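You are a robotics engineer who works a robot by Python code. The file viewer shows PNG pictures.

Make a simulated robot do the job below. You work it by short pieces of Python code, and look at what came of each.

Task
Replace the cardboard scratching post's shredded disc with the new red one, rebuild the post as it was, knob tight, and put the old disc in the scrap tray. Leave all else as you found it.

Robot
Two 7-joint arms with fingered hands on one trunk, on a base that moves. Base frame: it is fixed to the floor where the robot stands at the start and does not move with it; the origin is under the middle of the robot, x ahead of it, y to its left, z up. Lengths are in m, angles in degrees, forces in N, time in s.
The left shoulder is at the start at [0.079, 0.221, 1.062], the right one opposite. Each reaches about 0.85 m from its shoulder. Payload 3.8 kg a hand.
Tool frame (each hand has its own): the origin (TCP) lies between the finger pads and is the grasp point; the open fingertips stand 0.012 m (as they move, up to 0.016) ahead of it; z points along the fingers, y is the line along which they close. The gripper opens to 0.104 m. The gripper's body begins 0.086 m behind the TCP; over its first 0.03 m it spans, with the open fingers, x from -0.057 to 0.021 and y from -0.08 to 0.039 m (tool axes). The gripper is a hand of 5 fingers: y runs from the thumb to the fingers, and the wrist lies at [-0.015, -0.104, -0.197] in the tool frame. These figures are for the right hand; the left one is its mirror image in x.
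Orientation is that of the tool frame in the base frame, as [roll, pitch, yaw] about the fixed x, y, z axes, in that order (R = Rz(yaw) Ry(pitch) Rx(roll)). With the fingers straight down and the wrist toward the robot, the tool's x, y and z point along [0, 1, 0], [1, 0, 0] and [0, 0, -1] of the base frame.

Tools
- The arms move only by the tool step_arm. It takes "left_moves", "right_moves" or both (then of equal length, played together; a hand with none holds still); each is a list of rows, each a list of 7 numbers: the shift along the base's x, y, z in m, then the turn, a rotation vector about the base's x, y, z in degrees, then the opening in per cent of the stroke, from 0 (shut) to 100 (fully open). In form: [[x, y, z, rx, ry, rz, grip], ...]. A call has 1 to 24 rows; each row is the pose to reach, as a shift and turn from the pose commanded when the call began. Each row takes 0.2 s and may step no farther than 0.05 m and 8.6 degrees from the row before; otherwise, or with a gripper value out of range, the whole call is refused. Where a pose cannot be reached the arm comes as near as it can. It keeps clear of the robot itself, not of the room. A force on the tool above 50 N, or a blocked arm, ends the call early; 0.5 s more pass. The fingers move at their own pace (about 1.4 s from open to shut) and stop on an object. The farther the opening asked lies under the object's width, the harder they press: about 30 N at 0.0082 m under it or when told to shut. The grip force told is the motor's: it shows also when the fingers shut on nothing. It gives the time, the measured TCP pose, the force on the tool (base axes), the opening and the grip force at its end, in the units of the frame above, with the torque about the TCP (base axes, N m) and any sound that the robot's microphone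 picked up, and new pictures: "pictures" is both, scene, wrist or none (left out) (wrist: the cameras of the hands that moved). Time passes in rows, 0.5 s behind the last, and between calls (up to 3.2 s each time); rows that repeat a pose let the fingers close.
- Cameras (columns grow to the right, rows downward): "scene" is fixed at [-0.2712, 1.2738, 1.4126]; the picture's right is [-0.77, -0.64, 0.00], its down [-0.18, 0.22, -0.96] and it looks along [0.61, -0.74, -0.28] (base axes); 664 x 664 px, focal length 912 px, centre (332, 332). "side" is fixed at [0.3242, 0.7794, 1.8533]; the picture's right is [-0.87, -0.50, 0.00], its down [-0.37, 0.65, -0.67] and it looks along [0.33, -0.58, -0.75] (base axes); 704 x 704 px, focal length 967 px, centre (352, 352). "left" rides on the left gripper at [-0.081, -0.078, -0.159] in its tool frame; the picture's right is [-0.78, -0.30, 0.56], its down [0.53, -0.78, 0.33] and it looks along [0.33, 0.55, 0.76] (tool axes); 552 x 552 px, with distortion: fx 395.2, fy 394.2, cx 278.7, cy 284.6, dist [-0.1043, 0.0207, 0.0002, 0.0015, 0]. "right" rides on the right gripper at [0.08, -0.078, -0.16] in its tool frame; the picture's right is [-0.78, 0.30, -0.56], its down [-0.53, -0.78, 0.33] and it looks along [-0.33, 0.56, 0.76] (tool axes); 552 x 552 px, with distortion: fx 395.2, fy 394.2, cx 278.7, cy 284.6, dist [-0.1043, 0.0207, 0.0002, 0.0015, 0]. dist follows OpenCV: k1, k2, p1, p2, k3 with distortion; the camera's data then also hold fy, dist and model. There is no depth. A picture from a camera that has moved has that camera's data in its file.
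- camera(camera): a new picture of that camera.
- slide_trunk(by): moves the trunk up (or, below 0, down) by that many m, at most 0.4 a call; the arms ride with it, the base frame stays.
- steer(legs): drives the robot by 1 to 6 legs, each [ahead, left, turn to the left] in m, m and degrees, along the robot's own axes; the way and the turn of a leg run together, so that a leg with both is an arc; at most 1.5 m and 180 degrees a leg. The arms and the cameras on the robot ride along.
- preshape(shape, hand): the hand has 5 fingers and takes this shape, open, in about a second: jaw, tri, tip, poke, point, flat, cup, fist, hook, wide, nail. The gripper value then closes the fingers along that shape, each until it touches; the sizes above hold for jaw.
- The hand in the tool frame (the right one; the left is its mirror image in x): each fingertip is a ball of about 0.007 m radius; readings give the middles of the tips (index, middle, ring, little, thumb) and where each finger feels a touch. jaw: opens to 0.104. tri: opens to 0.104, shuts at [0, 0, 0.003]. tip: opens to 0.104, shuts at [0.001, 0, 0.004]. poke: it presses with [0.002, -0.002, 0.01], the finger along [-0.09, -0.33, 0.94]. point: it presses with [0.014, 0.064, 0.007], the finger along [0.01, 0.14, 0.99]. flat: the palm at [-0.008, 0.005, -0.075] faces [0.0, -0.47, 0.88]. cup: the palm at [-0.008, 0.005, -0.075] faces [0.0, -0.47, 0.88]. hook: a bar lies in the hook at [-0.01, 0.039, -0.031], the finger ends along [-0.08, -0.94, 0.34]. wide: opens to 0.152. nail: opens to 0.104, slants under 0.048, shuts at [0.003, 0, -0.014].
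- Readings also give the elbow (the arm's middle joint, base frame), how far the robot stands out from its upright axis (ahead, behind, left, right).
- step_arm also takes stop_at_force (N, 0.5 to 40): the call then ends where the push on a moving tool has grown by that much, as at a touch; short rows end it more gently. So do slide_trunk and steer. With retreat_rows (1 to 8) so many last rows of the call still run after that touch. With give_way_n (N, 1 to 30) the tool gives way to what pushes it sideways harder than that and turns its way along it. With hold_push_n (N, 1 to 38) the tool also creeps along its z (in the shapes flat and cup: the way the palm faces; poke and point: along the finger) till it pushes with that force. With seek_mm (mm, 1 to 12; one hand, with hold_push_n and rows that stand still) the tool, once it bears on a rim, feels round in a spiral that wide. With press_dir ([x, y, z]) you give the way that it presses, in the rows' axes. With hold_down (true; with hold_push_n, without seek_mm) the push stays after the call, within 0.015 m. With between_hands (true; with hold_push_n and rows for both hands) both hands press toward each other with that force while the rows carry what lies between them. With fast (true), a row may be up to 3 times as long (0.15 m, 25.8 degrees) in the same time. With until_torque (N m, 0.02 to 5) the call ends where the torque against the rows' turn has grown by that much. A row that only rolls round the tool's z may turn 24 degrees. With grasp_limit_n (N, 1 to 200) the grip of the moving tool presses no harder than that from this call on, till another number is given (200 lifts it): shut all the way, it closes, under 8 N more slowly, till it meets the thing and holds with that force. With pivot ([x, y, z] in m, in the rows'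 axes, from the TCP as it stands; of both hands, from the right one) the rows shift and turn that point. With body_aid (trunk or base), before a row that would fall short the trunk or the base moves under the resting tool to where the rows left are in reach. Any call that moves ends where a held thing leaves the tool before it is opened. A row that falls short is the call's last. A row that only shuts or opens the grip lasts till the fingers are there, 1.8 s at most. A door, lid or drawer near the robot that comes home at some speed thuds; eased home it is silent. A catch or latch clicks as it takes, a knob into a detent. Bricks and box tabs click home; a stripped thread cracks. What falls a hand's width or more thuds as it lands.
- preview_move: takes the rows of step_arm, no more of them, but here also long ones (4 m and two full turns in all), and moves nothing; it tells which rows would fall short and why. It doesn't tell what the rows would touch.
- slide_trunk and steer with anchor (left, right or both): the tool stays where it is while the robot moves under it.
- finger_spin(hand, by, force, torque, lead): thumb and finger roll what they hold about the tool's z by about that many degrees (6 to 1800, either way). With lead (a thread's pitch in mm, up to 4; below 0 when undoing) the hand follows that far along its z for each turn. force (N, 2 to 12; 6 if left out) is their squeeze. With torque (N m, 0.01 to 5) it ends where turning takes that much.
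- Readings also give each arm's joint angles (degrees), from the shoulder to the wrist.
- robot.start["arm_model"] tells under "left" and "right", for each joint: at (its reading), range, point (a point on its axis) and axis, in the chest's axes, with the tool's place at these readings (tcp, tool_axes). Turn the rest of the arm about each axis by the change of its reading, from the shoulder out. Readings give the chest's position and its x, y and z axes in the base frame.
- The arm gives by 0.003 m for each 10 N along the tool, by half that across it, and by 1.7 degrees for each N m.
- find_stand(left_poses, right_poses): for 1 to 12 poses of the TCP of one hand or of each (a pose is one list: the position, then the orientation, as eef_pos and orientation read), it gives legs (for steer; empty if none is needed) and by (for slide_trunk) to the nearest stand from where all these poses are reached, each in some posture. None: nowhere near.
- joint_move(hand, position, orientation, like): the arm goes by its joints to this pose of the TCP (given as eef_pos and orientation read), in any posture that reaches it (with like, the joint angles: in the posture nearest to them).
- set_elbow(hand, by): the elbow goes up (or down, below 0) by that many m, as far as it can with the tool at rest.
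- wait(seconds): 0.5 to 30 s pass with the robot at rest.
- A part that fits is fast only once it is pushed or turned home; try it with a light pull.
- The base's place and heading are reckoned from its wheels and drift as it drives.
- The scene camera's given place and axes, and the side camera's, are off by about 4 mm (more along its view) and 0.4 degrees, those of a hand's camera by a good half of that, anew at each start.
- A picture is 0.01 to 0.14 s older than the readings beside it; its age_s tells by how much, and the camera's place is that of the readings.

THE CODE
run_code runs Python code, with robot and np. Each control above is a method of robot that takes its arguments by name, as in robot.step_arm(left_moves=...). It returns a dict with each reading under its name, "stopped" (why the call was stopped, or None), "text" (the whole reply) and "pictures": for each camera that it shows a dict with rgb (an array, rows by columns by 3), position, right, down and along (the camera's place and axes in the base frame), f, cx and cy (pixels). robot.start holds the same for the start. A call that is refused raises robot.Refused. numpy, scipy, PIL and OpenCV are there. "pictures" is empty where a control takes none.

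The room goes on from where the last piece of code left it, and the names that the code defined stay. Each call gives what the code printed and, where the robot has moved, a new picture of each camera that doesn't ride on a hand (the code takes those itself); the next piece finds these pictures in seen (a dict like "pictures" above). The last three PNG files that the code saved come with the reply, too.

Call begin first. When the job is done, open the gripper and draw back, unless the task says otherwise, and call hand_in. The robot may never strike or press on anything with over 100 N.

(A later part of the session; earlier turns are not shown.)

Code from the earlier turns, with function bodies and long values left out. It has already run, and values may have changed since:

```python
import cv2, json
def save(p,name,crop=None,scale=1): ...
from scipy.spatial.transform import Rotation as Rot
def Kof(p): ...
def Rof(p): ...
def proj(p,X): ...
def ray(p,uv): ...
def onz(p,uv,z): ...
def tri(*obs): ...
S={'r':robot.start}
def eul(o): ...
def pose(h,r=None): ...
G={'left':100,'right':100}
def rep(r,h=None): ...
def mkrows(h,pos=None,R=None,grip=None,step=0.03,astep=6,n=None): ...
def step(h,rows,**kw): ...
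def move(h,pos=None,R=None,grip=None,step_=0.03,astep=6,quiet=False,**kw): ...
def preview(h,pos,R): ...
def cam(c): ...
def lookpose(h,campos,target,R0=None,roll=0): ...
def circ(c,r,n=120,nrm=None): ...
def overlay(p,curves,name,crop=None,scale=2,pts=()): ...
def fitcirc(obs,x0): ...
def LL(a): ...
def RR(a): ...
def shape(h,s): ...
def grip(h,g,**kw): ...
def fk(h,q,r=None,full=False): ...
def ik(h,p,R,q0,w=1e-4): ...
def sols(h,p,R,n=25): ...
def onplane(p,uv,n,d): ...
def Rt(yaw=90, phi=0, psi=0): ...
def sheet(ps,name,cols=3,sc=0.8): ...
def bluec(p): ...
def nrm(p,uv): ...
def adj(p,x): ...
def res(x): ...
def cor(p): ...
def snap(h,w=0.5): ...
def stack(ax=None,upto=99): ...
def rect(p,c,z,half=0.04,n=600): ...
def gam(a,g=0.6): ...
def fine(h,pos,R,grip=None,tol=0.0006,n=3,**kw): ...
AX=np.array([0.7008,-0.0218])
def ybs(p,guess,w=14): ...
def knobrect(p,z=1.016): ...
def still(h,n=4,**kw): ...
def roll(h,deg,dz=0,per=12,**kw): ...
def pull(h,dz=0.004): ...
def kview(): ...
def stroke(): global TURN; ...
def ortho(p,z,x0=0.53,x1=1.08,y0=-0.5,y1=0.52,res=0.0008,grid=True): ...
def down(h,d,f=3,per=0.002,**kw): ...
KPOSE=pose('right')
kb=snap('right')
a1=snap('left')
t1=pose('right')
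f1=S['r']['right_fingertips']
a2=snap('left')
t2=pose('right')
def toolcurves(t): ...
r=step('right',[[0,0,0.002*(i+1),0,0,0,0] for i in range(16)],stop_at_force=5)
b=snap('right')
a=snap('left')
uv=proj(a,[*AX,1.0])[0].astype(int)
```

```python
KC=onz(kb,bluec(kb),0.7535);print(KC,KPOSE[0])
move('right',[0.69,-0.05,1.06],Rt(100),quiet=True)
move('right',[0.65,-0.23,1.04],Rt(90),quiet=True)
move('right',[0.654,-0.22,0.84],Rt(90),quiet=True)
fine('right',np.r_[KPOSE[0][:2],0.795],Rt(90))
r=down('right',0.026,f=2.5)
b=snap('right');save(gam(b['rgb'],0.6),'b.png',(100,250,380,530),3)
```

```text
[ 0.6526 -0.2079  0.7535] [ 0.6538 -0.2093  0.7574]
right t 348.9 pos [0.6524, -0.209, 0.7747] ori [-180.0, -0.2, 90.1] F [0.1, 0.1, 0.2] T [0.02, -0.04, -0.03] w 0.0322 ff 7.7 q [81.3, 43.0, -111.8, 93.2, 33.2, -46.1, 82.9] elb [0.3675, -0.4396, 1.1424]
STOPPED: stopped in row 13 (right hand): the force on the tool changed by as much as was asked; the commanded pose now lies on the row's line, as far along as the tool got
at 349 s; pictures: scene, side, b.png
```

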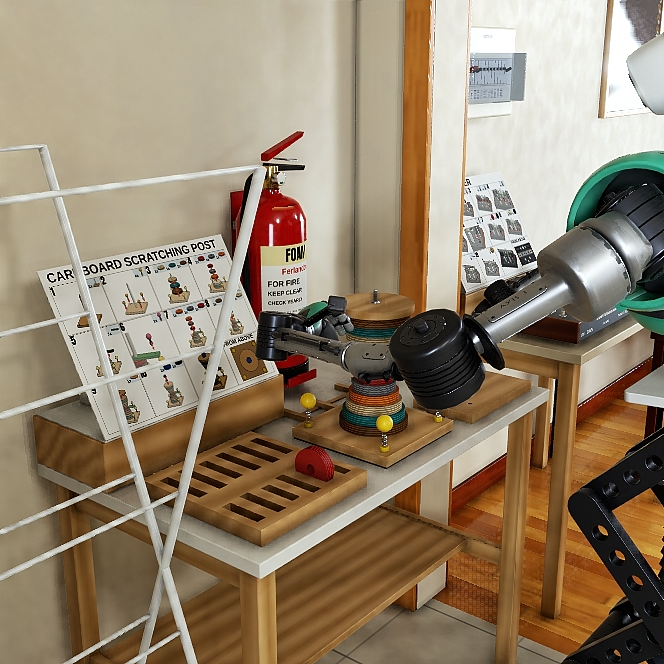

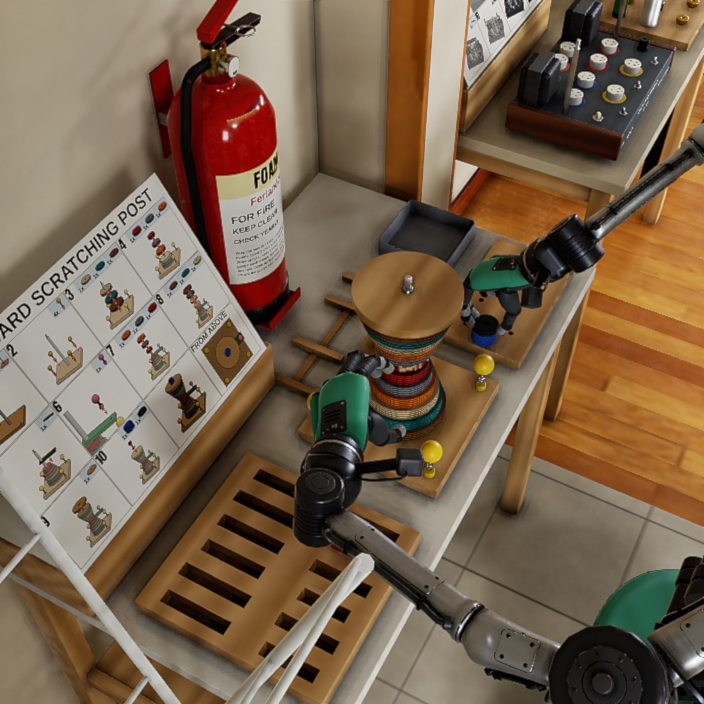

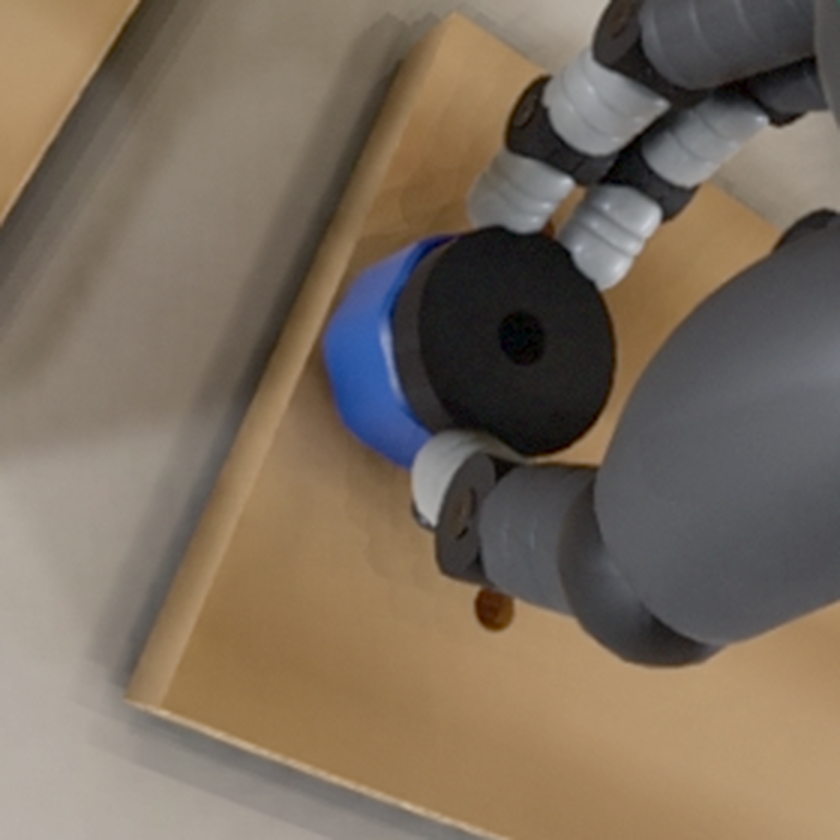

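```python
WPOSE=pose('right')
grip('right',55)
move('right',[0.654,-0.22,0.86],Rt(90),quiet=True)
wb=snap('right')
move('left',pose('left')[0]+[-0.015,0.03,0.0],quiet=True)
move('right',[0.64,-0.23,1.05],Rt(90),quiet=True)
shape('right','wide')
move('right',[*AX,1.04],Rt(100),quiet=True)
fine('right',np.r_[AX+[0,0.002],0.995],Rt(100))
rep(S['r'],'right');print(S['r']['right_fingertips'])
def look(z=0.98,hw=110,names=('a.png','b.png')):
    b=snap('right');a=snap('left',0)
    uv=proj(a,[*AX,z])[0].astype(int)
    save(gam(a['rgb'],0.7),names[0],(uv[0]-hw,uv[1]-hw,uv[0]+hw,uv[1]+hw),440/hw)
    save(gam(b['rgb'],0.7),names[1],None,1.6)
    return a,b
a,b=look(hw=140)
```

```text
right t 360.5 pos [0.6994, -0.0202, 0.9949] ori [-179.7, -0.1, 100.4] F [0.6, -0.1, -0.3] T [-0.03, -0.01, 0.01] w 0.1512 ff 0.1 q [99.8, 19.3, -99.6, 83.0, 63.6, -62.5, 62.7] elb [0.4257, -0.3277, 1.2313]
[[0.0057, 0.0815, -0.0146], [-0.0111, 0.0831, -0.0131], [-0.0283, 0.0842, -0.0162], [-0.0453, 0.0777, -0.0389], [-0.0003, -0.0833, -0.0151]]
at 361 s; pictures: scene, side, a.png, b.png
```

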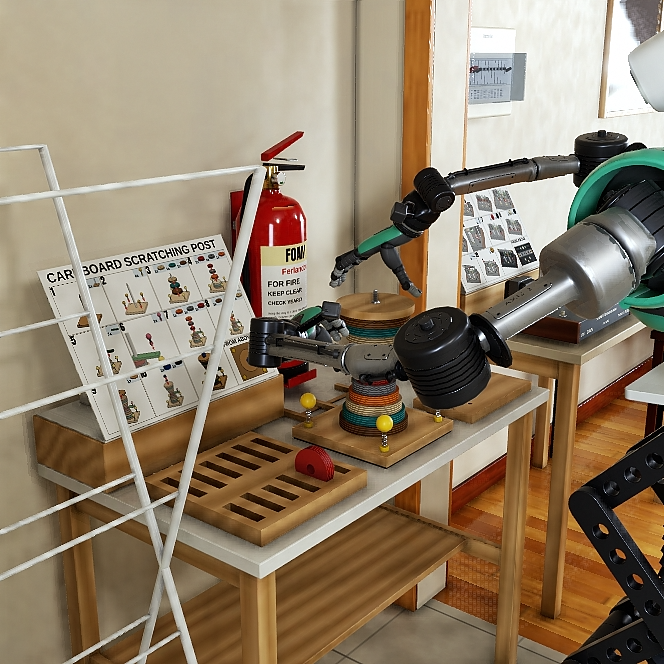

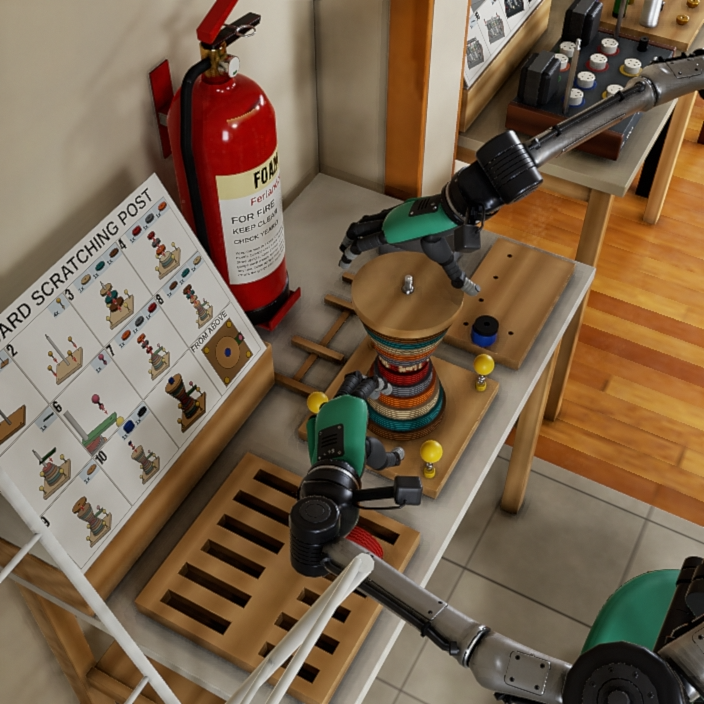

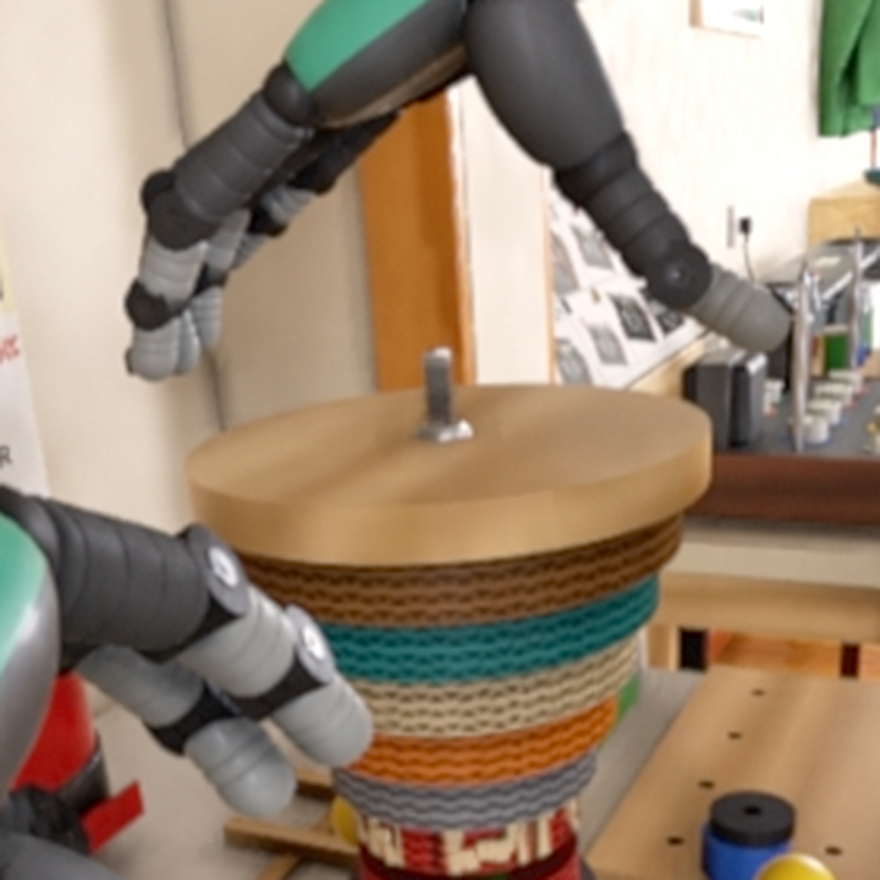

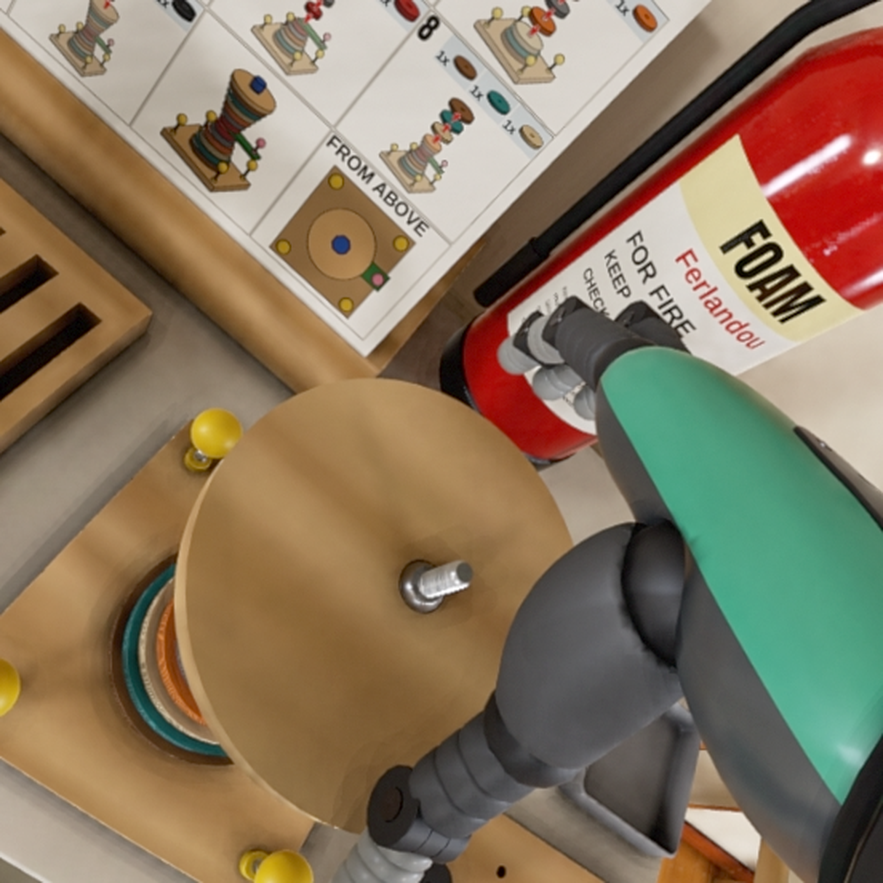

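```python
move('right',[*AX+[0,0.002],1.012],Rt(115),quiet=True)
ims=[]
for g in [100,93,83,76,69,60]:
    r=grip('right',g); a=snap('left'); uv=proj(a,[*AX,1.035])[0].astype(int)
    print(g,r['right_grip_width'],r['right_fingertips'])
    ims.append({'rgb':cv2.resize(gam(a['rgb'],0.8)[max(0,uv[1]-90):max(0,uv[1]-90)+160,uv[0]-130:uv[0]+130],None,fx=2.5,fy=2.5,interpolation=cv2.INTER_CUBIC)})
sheet(ims,'a.png',2,1)
```

```text
100 0.1512 [[0.0057, 0.0815, -0.0146], [-0.0111, 0.0831, -0.0131], [-0.0283, 0.0842, -0.0162], [-0.0453, 0.0777, -0.0389], [-0.0003, -0.0833, -0.0151]]
93 0.1435 [[0.006, 0.0771, -0.0094], [-0.0106, 0.0765, -0.0093], [-0.0277, 0.0776, -0.0127], [-0.0438, 0.0732, -0.0332], [-0.0004, -0.0785, -0.0101]]
83 0.1255 [[0.0063, 0.0684, -0.0034], [-0.0109, 0.0688, -0.0033], [-0.0272, 0.0712, -0.0059], [-0.0439, 0.0677, -0.0269], [0.0, -0.0708, -0.0051]]
76 0.116 [[0.0064, 0.0633, -0.0003], [-0.0109, 0.0646, 0.0016], [-0.0274, 0.066, -0.0026], [-0.0433, 0.0633, -0.0228], [0.0001, -0.0656, -0.003]]
69 0.1053 [[0.0061, 0.0597, 0.0034], [-0.0113, 0.059, 0.0025], [-0.0265, 0.0601, 0.0001], [-0.0429, 0.0556, -0.0189], [-0.0001, -0.0599, 0.0008]]
60 0.0889 [[0.0058, 0.0533, 0.0043], [-0.0113, 0.0529, 0.0028], [-0.0257, 0.0527, -0.0001], [-0.0439, 0.0536, -0.0173], [-0.0003, -0.0527, 0.0025]]
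at 371 s; pictures: scene, side, a.png
```

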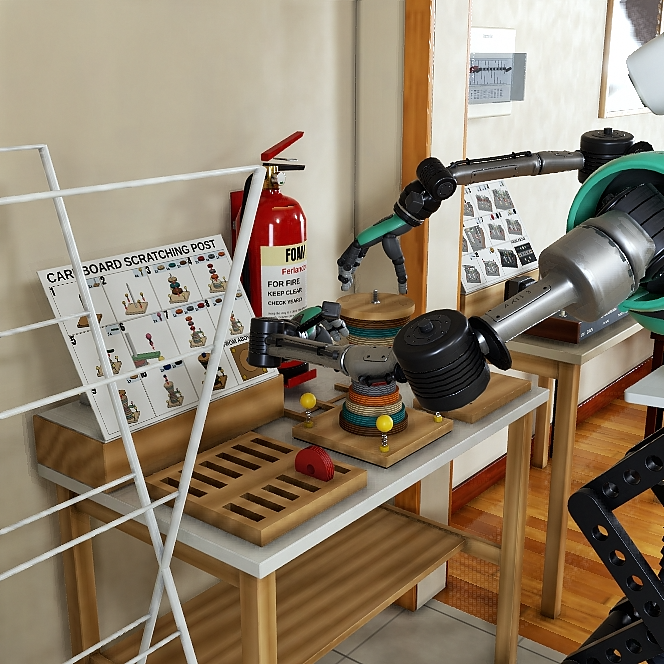

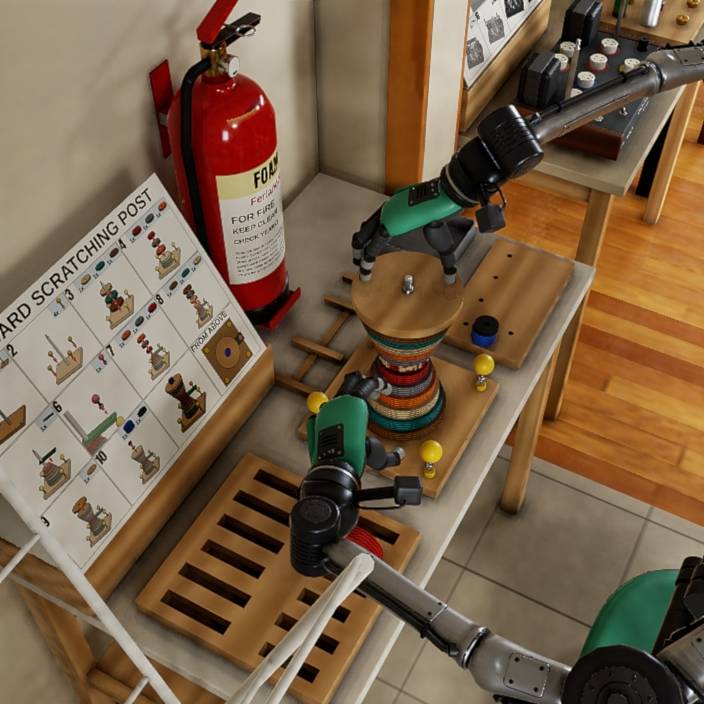

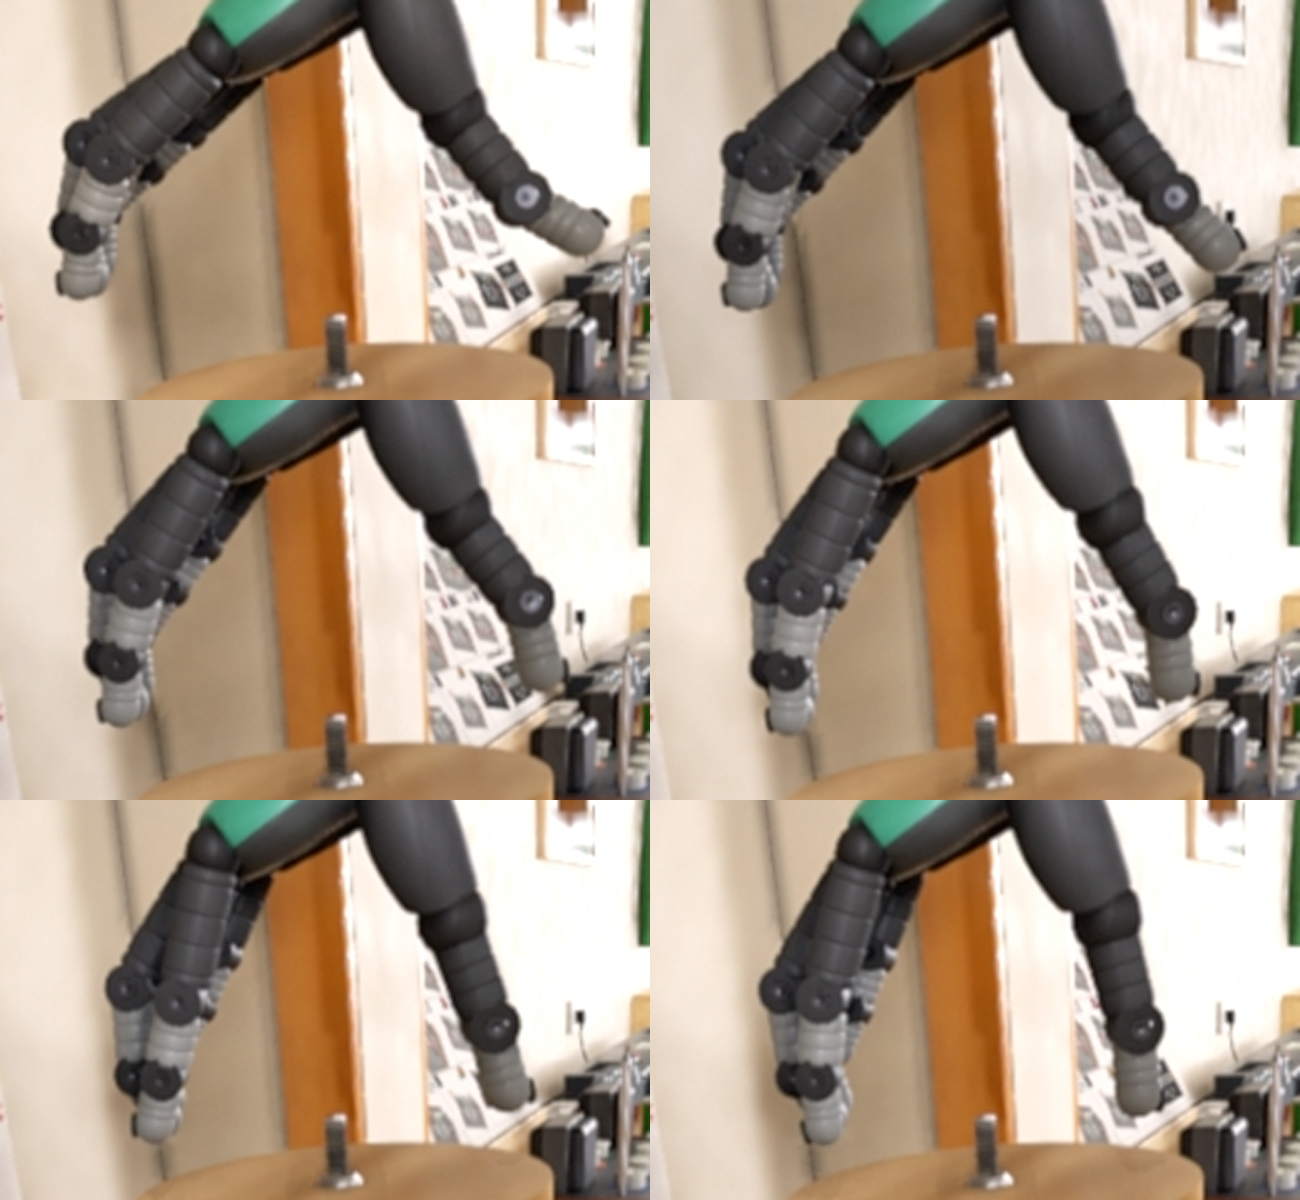

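```python
grip('right',100)
R=Rt(100); c=np.r_[AX,0]+R.apply([0.002,-0.002,0])
move('right',c+[0,0,0.995],R,quiet=True);fine('right',c+[0,0,0.985],R)
r=down('right',0.0185,f=3);print(r.get('right_touch'))
r=step('right',[[0,0,0,0,0,0,0]]*3,grasp_limit_n=12);r=still('right',8);rep(r,'right');print(r.get('right_touch'),r['right_fingertips'],r['right_mean force'])
a,b=look(hw=140)
```

```text
right t 377.8 pos [0.7002, -0.0193, 0.966] ori [-180.0, -0.4, 99.9] F [-0.7, -0.2, 2.8] T [-0.03, 0.19, 0.01] w 0.1514 ff 0.1 q [98.7, 18.9, -102.3, 82.9, 61.7, -59.8, 65.6] elb [0.4288, -0.3295, 1.2204]
[None, None, None, None, [-0.0012, -0.0709, -0.0159]]
right t 380.8 pos [0.701, -0.0199, 0.9676] ori [-180.0, -0.4, 99.8] F [0.5, 0.7, 4.5] T [-0.06, 0.14, 0.02] w 0.1461 ff 4.7 q [98.7, 18.9, -102.2, 82.8, 61.8, -59.8, 65.5] elb [0.4266, -0.3267, 1.2212]
[[0.0049, 0.0709, -0.0166], [-0.0104, 0.0697, -0.0079], [-0.0263, 0.0663, -0.0123], None, [-0.0013, -0.0715, -0.0145]] [[0.005, 0.0776, -0.0102], [-0.0112, 0.0762, -0.0079], [-0.0269, 0.0728, -0.0085], [-0.0437, 0.0685, -0.0285], [-0.0001, -0.083, -0.0152]] [0.21, 0.12, 3.81]
at 381 s; pictures: scene, side, a.png, b.png
```

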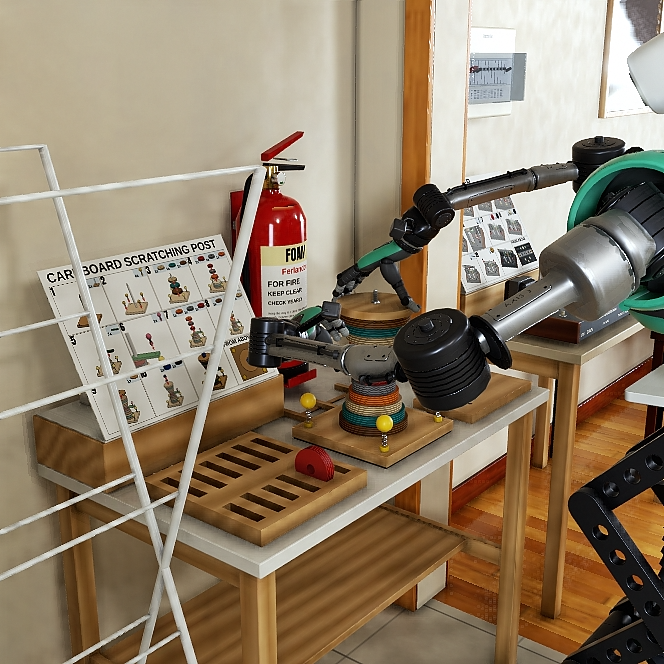

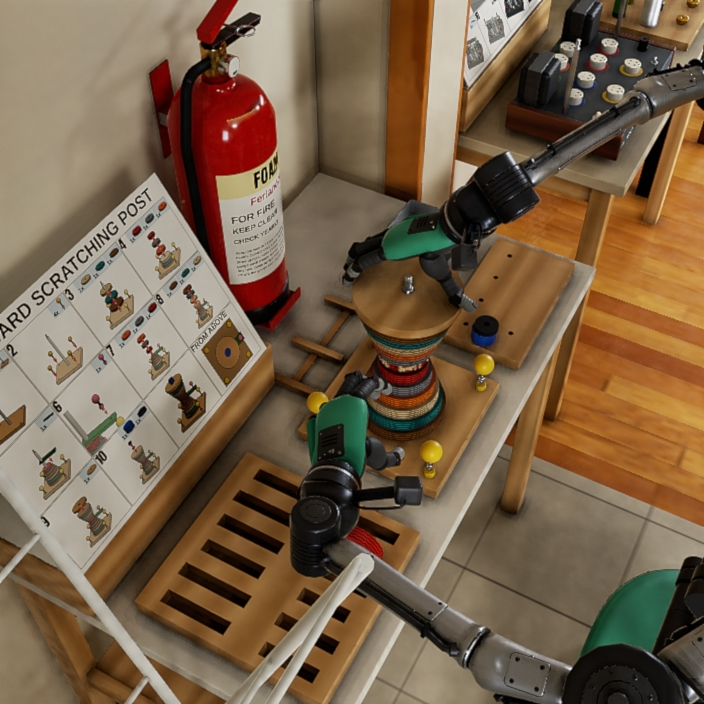

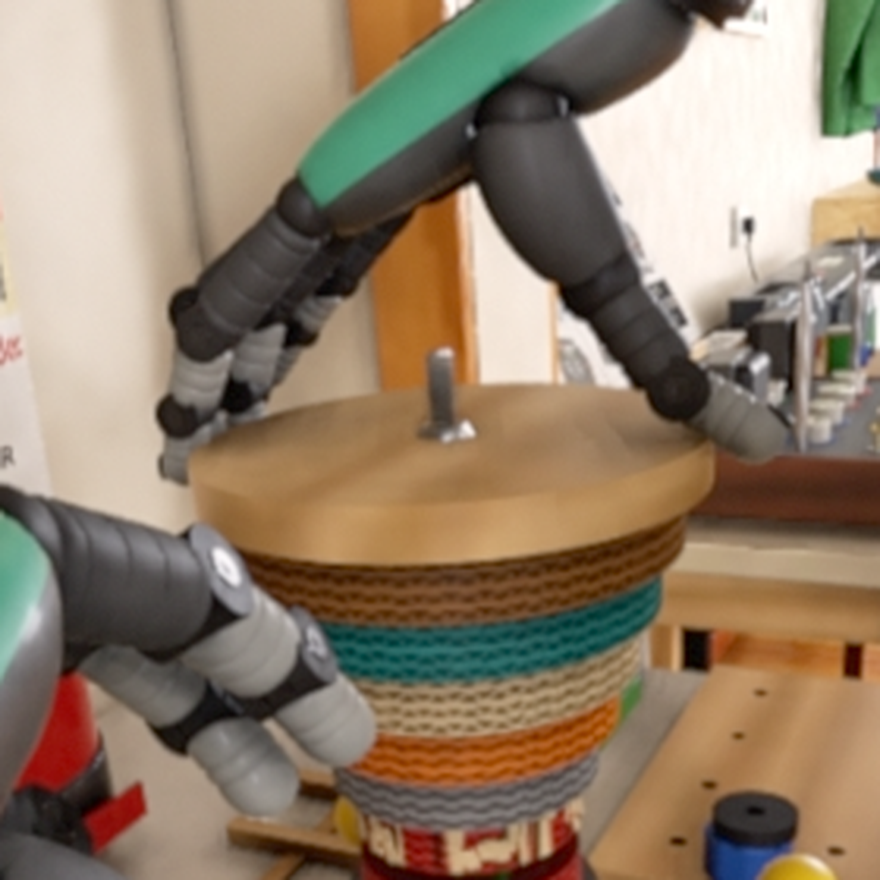

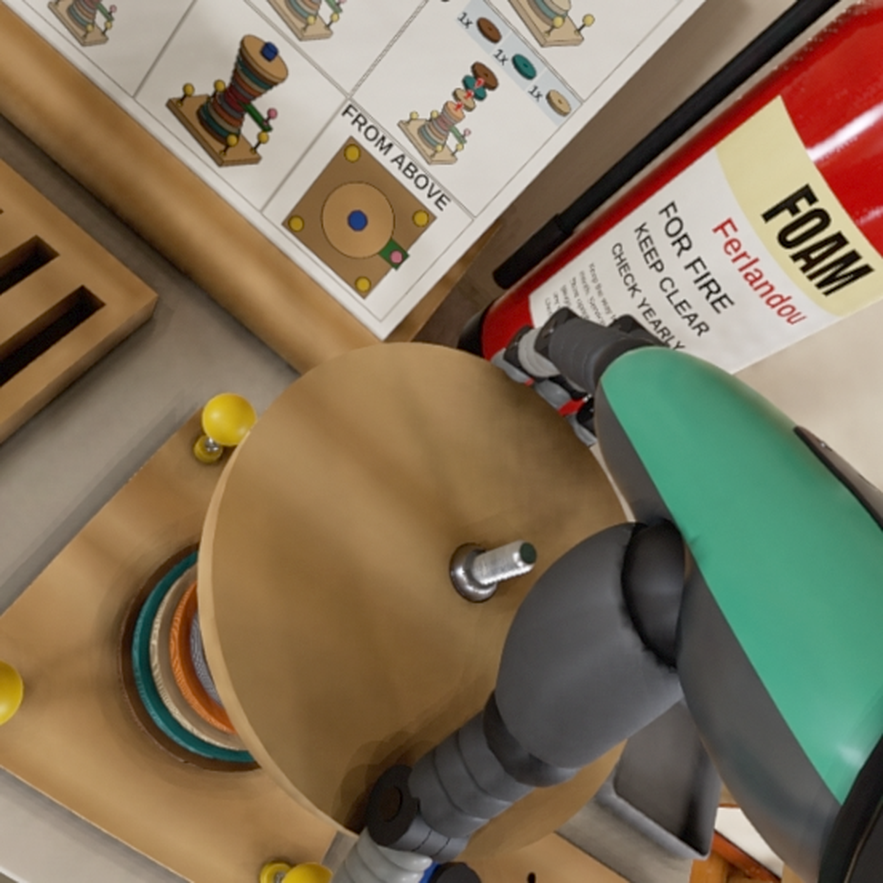

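```python
grip('right',100)
move('right',pose('right')[0]+[0,0,0.06],step_=0.01,quiet=True)
move('right',[0.66,-0.15,1.05],Rt(90,-20),quiet=True)
shape('right','tip');grip('right',72)
print(S['r']['right_fingertips'])
def bi(c,z,yaw=0,d=0.0647,lean=20):
    Y=Rot.from_euler('z',yaw,degrees=True);out={}
    for h,sg in [('left',1),('right',-1)]:
        R=Y*Rt(90,sg*lean); tip=np.r_[c[0],c[1],z]+Y.apply([0,sg*d,0]); out[h]=(tip-R.apply([0,0,0.0036]),R)
    return out
for c,z,yaw in [(AX,0.976,0),(AX,1.04,0),([0.655,-0.36],1.04,0),([0.655,-0.36],0.751,0),([0.655,-0.36],1.04,-25),([0.655,-0.36],0.751,-25)]:
    B=bi(c,z,yaw)
    for h in B:
        q,e=ik(h,*B[h],[75,25,-60,85,50,-75,50]); print(c,z,yaw,h,np.round(q),round(e,3),fk(h,q,full=True)[2][[3,5]].ravel())
```

```text
[[-0.0001, 0.0435, 0.0049], [-0.0093, -0.0035, -0.0468], [-0.0237, -0.0075, -0.0554], [-0.0364, -0.009, -0.0617], [0.0001, -0.0447, 0.0028]]
[ 0.7008 -0.0218] 0.976 0 left [ 63.  38. -57.  96.  50. -65.  56.] 0.0 [0.3579 0.343  1.0938 0.5964 0.1257 1.1596]
[ 0.7008 -0.0218] 0.976 0 right [ 64.  33. -58.  94.  47. -67.  59.] 0.0 [ 0.3729 -0.4012  1.0907  0.5963 -0.1693  1.1596]
[ 0.7008 -0.0218] 1.04 0 left [ 69.  38. -54.  96.  54. -73.  55.] 0.0 [0.3705 0.3401 1.1166 0.5963 0.1257 1.2236]
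[ 0.7008 -0.0218] 1.04 0 right [ 70.  33. -56.  95.  51. -74.  58.] 0.0 [ 0.3857 -0.3982  1.1155  0.5963 -0.1693  1.2236]
[0.655, -0.36] 1.04 0 left [ 81. -15. -68.  60.  36. -75.  76.] 0.0 [ 0.4112  0.0774  1.1531  0.5506 -0.2125  1.2236]
[0.655, -0.36] 1.04 0 right [ 61.  77. -48.  91.  93. -59.  16.] 0.0 [ 0.2264 -0.5415  1.1763  0.5506 -0.5075  1.2236]
[0.655, -0.36] 0.751 0 left [ 60. -23. -90.  28.  24. -34.  88.] 0.096 [ 0.3528  0.0393  1.0603  0.5418 -0.196   0.9284]
[0.655, -0.36] 0.751 0 right [ 28.  53. -33.  67.  86. -38.  -9.] 0.0 [ 0.2403 -0.484   1.0425  0.5506 -0.5075  0.9346]
[0.655, -0.36] 1.04 -25 left [ 84. -19. -61.  40.  55. -61.  35.] 0.0 [ 0.4076  0.0616  1.1704  0.6226 -0.1822  1.2236]
[0.655, -0.36] 1.04 -25 right [ 22.  52.   7. 111.  50. -84.  44.] 0.0 [ 0.2225 -0.4956  1.0492  0.498  -0.4495  1.2236]
[0.655, -0.36] 0.751 -25 left [ 61. -23. -90.  19.  55. -16.  41.] 0.277 [ 0.3571  0.0393  1.0665  0.5767 -0.1595  0.9227]
[0.655, -0.36] 0.751 -25 right [ 33.  68. -60.  89.  37. -26.  76.] 0.0 [ 0.2208 -0.5222  1.0969  0.498  -0.4495  0.9346]
at 388 s; pictures: scene, side
```

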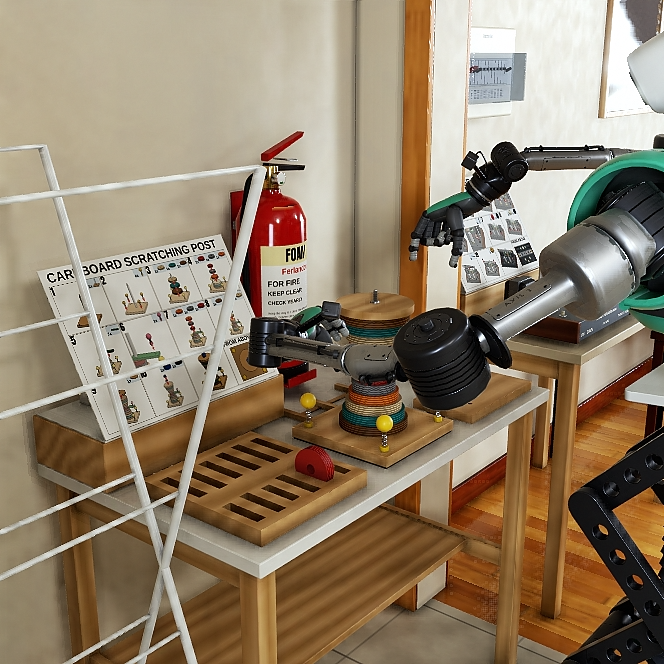

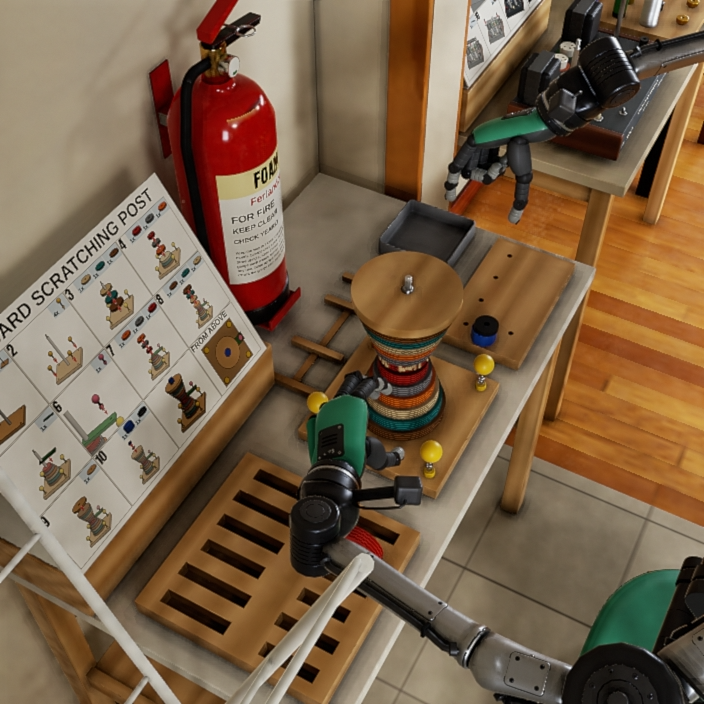

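```python
move('left',[0.60,0.20,1.02],Rt(60,20),quiet=True)
move('left',[0.60,0.25,1.10],Rt(90,20))
shape('left','tip');grip('left',72)
move('right',[0.62,-0.15,1.10],Rt(90,-20))
r=robot.steer(legs=[[0.04,-0.12,0]]);S['r']=r;print(r['robot x, y, heading'],r['stopped'])
r=robot.slide_trunk(by=-0.04);S['r']=r;print(r['text'])
for c,z,yaw in [(AX,0.976,0),(AX,1.04,0),([0.655,-0.36],1.04,0),([0.655,-0.36],0.751,0)]:
    B=bi(c,z,yaw)
    for h in B:
        q,e=ik(h,*B[h],[75,25,-60,85,50,-75,50]); print(c,z,yaw,h,np.round(q),round(e,3),fk(h,q,full=True)[2][[3,5]].ravel())
```

```text
left t 391.0 pos [0.5995, 0.2485, 1.1003] ori [179.6, 20.0, 90.1] F [0.6, -0.4, 0.1] T [-0.03, -0.01, 0.02] w 0.063 ff 0.0 q [66.7, 81.8, -48.0, 113.6, 87.3, -63.3, 38.1] elb [0.2083, 0.4672, 1.1993]
right t 394.5 pos [0.6181, -0.1505, 1.0988] ori [-180.0, -20.0, 89.9] F [-0.2, 0.5, -0.2] T [-0.03, -0.02, -0.02] w 0.0752 ff 0.0 q [108.8, 58.3, -93.1, 116.2, 75.5, -61.0, 70.7] elb [0.3163, -0.4962, 1.2461]
[0.1484, -0.1599, 0.1] None
t: 397.4
left_eef_pos: [0.6396, 0.1293, 1.06]
left_orientation: [179.8, 19.9, 89.9]
left_wrist_force: [-0.2, 0.4, 0.8]
left_torque: [-0.01, -0.01, -0.02]
left_grip_width: 0.0725
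left_finger_force: 0.0
left_shape: tip
left_fingertips: [[-0.0003, 0.0442, 0.0035], [0.0088, -0.0038, -0.0465], [0.0244, -0.007, -0.0545], [0.0361, -0.0084, -0.0626], [0.0003, -0.0456, 0.0029]]
left_joint angles: [50.8, 81.1, -27.0, 115.9, 86.5, -66.8, 38.3]
left_elbow: [0.255, 0.3476, 1.1351]
right_eef_pos: [0.6569, -0.2707, 1.0587]
right_orientation: [179.9, -20.1, 89.9]
right_wrist_force: [0.9, -0.2, -0.4]
right_torque: [-0.01, -0.02, -0.03]
right_grip_width: 0.0752
right_finger_force: 0.1
right_shape: tip
right_fingertips: [[-0.0001, 0.0435, 0.0049], [-0.0093, -0.0035, -0.0468], [-0.0237, -0.0075, -0.0554], [-0.0366, -0.0085, -0.0607], [-0.0006, -0.0457, 0.0034]]
right_joint angles: [76.1, 53.2, -52.7, 118.6, 64.7, -79.1, 65.2]
right_elbow: [0.3803, -0.5995, 1.1089]
trunk travel left (down, up): [-0.24, 0.217]
robot x, y, heading: [0.1481, -0.1594, 0.1]
stands out: [0.566, 0.374, 0.578, 0.518]
chest position: [0.1535, -0.1593, 1.1662]
chest axes: [[0.9923, -0.0003, -0.124], [0.0004, 1.0, 0.0001], [0.124, -0.0002, 0.9923]]
[ 0.7008 -0.0218] 0.976 0 left [ 62.  62. -49. 109.  67. -64.  48.] 0.0 [0.3325 0.3095 1.0885 0.5964 0.1257 1.1596]
[ 0.7008 -0.0218] 0.976 0 right [ 72.  18. -62.  97.  39. -80.  72.] 0.0 [ 0.4567 -0.4475  1.0521  0.5963 -0.1693  1.1596]
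[ 0.7008 -0.0218] 1.04 0 left [ 68.  59. -44. 108.  70. -73.  47.] 0.0 [0.3485 0.3027 1.0984 0.5964 0.1257 1.2236]
[ 0.7008 -0.0218] 1.04 0 right [ 79.  17. -59.  96.  45. -86.  71.] 0.0 [ 0.4698 -0.4401  1.0853  0.5963 -0.1693  1.2236]
[0.655, -0.36] 1.04 0 left [ 79.   8. -62.  97.  40. -90.  80.] 0.0 [ 0.4759  0.0767  1.0848  0.5506 -0.2125  1.2236]
[0.655, -0.36] 1.04 0 right [ 70.  79. -50. 115.  84. -64.  42.] 0.0 [ 0.2716 -0.6625  1.1423  0.5506 -0.5075  1.2236]
[0.655, -0.36] 0.751 0 left [ 51.   9. -73.  83.  14. -61.  82.] 0.0 [ 0.4022  0.0806  0.9564  0.5506 -0.2125  0.9346]
[0.655, -0.36] 0.751 0 right [ 47.  69. -68. 101.  57. -27.  47.] 0.0 [ 0.2828 -0.6441  1.0692  0.5505 -0.5075  0.9346]
at 397 s; pictures: scene, side
```

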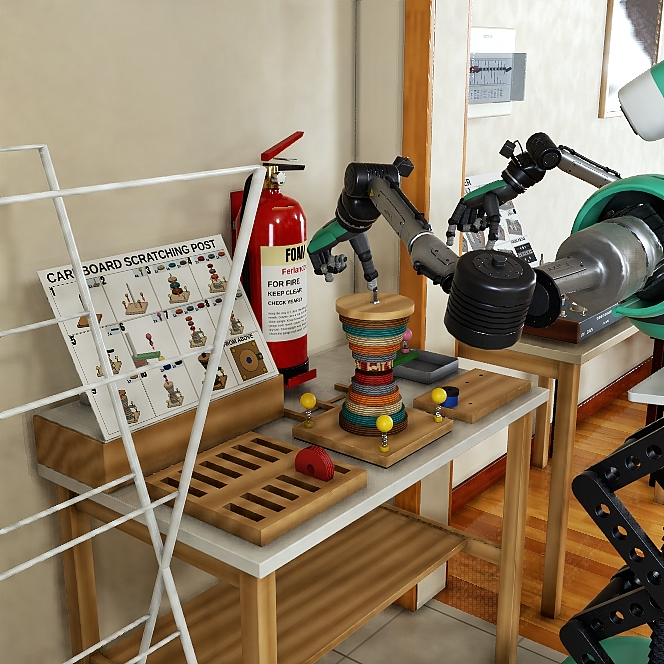

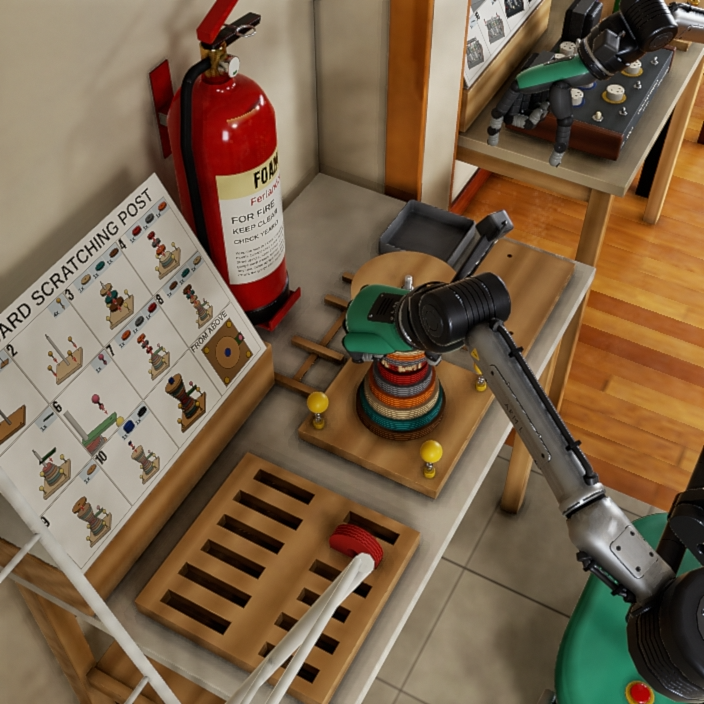

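```python
def move2(B,step_=0.03,astep=6,gl=None,gr=None,quiet=False,**kw):
    for it in range(6):
        n=max(len(mkrows('left',*B['left'],gl,step_,astep)),len(mkrows('right',*B['right'],gr,step_,astep)))
        L=mkrows('left',*B['left'],gl,n=n)[:24];Rr=mkrows('right',*B['right'],gr,n=n)[:24]
        r=robot.step_arm(left_moves=L,right_moves=Rr,**kw);S['r']=r;G['left']=L[-1][6];G['right']=Rr[-1][6]
        if n<=24 or r['stopped']: break
    if not quiet: rep(r)
    return r
move2(bi(AX,1.04,d=0.09))
a=snap('left');b=snap('right')
for p,n in [(a,'a.png'),(b,'b.png')]:
    overlay(p,[circ([*AX,0.983],0.0715),circ([*AX,1.0058],0.003),circ([*AX,0.983],0.008)],n,None,2)
```

```text
left t 399.8 pos [0.7024, 0.0694, 1.042] ori [-180.0, 20.0, 90.0] F [-0.8, -0.1, -0.2] T [0.0, -0.01, -0.03] w 0.0725 ff 0.1 q [61.1, 59.3, -35.3, 106.9, 70.3, -75.4, 42.2] elb [0.3424, 0.3022, 1.0819]
right t 399.8 pos [0.7013, -0.113, 1.0435] ori [-180.0, -20.1, 89.8] F [-0.1, 0.5, -0.6] T [0.04, 0.0, 0.0] w 0.0752 ff 0.1 q [81.8, 23.2, -62.5, 99.0, 50.0, -82.2, 73.2] elb [0.4671, -0.4709, 1.1029]
at 401 s; pictures: scene, side, a.png, b.png
```

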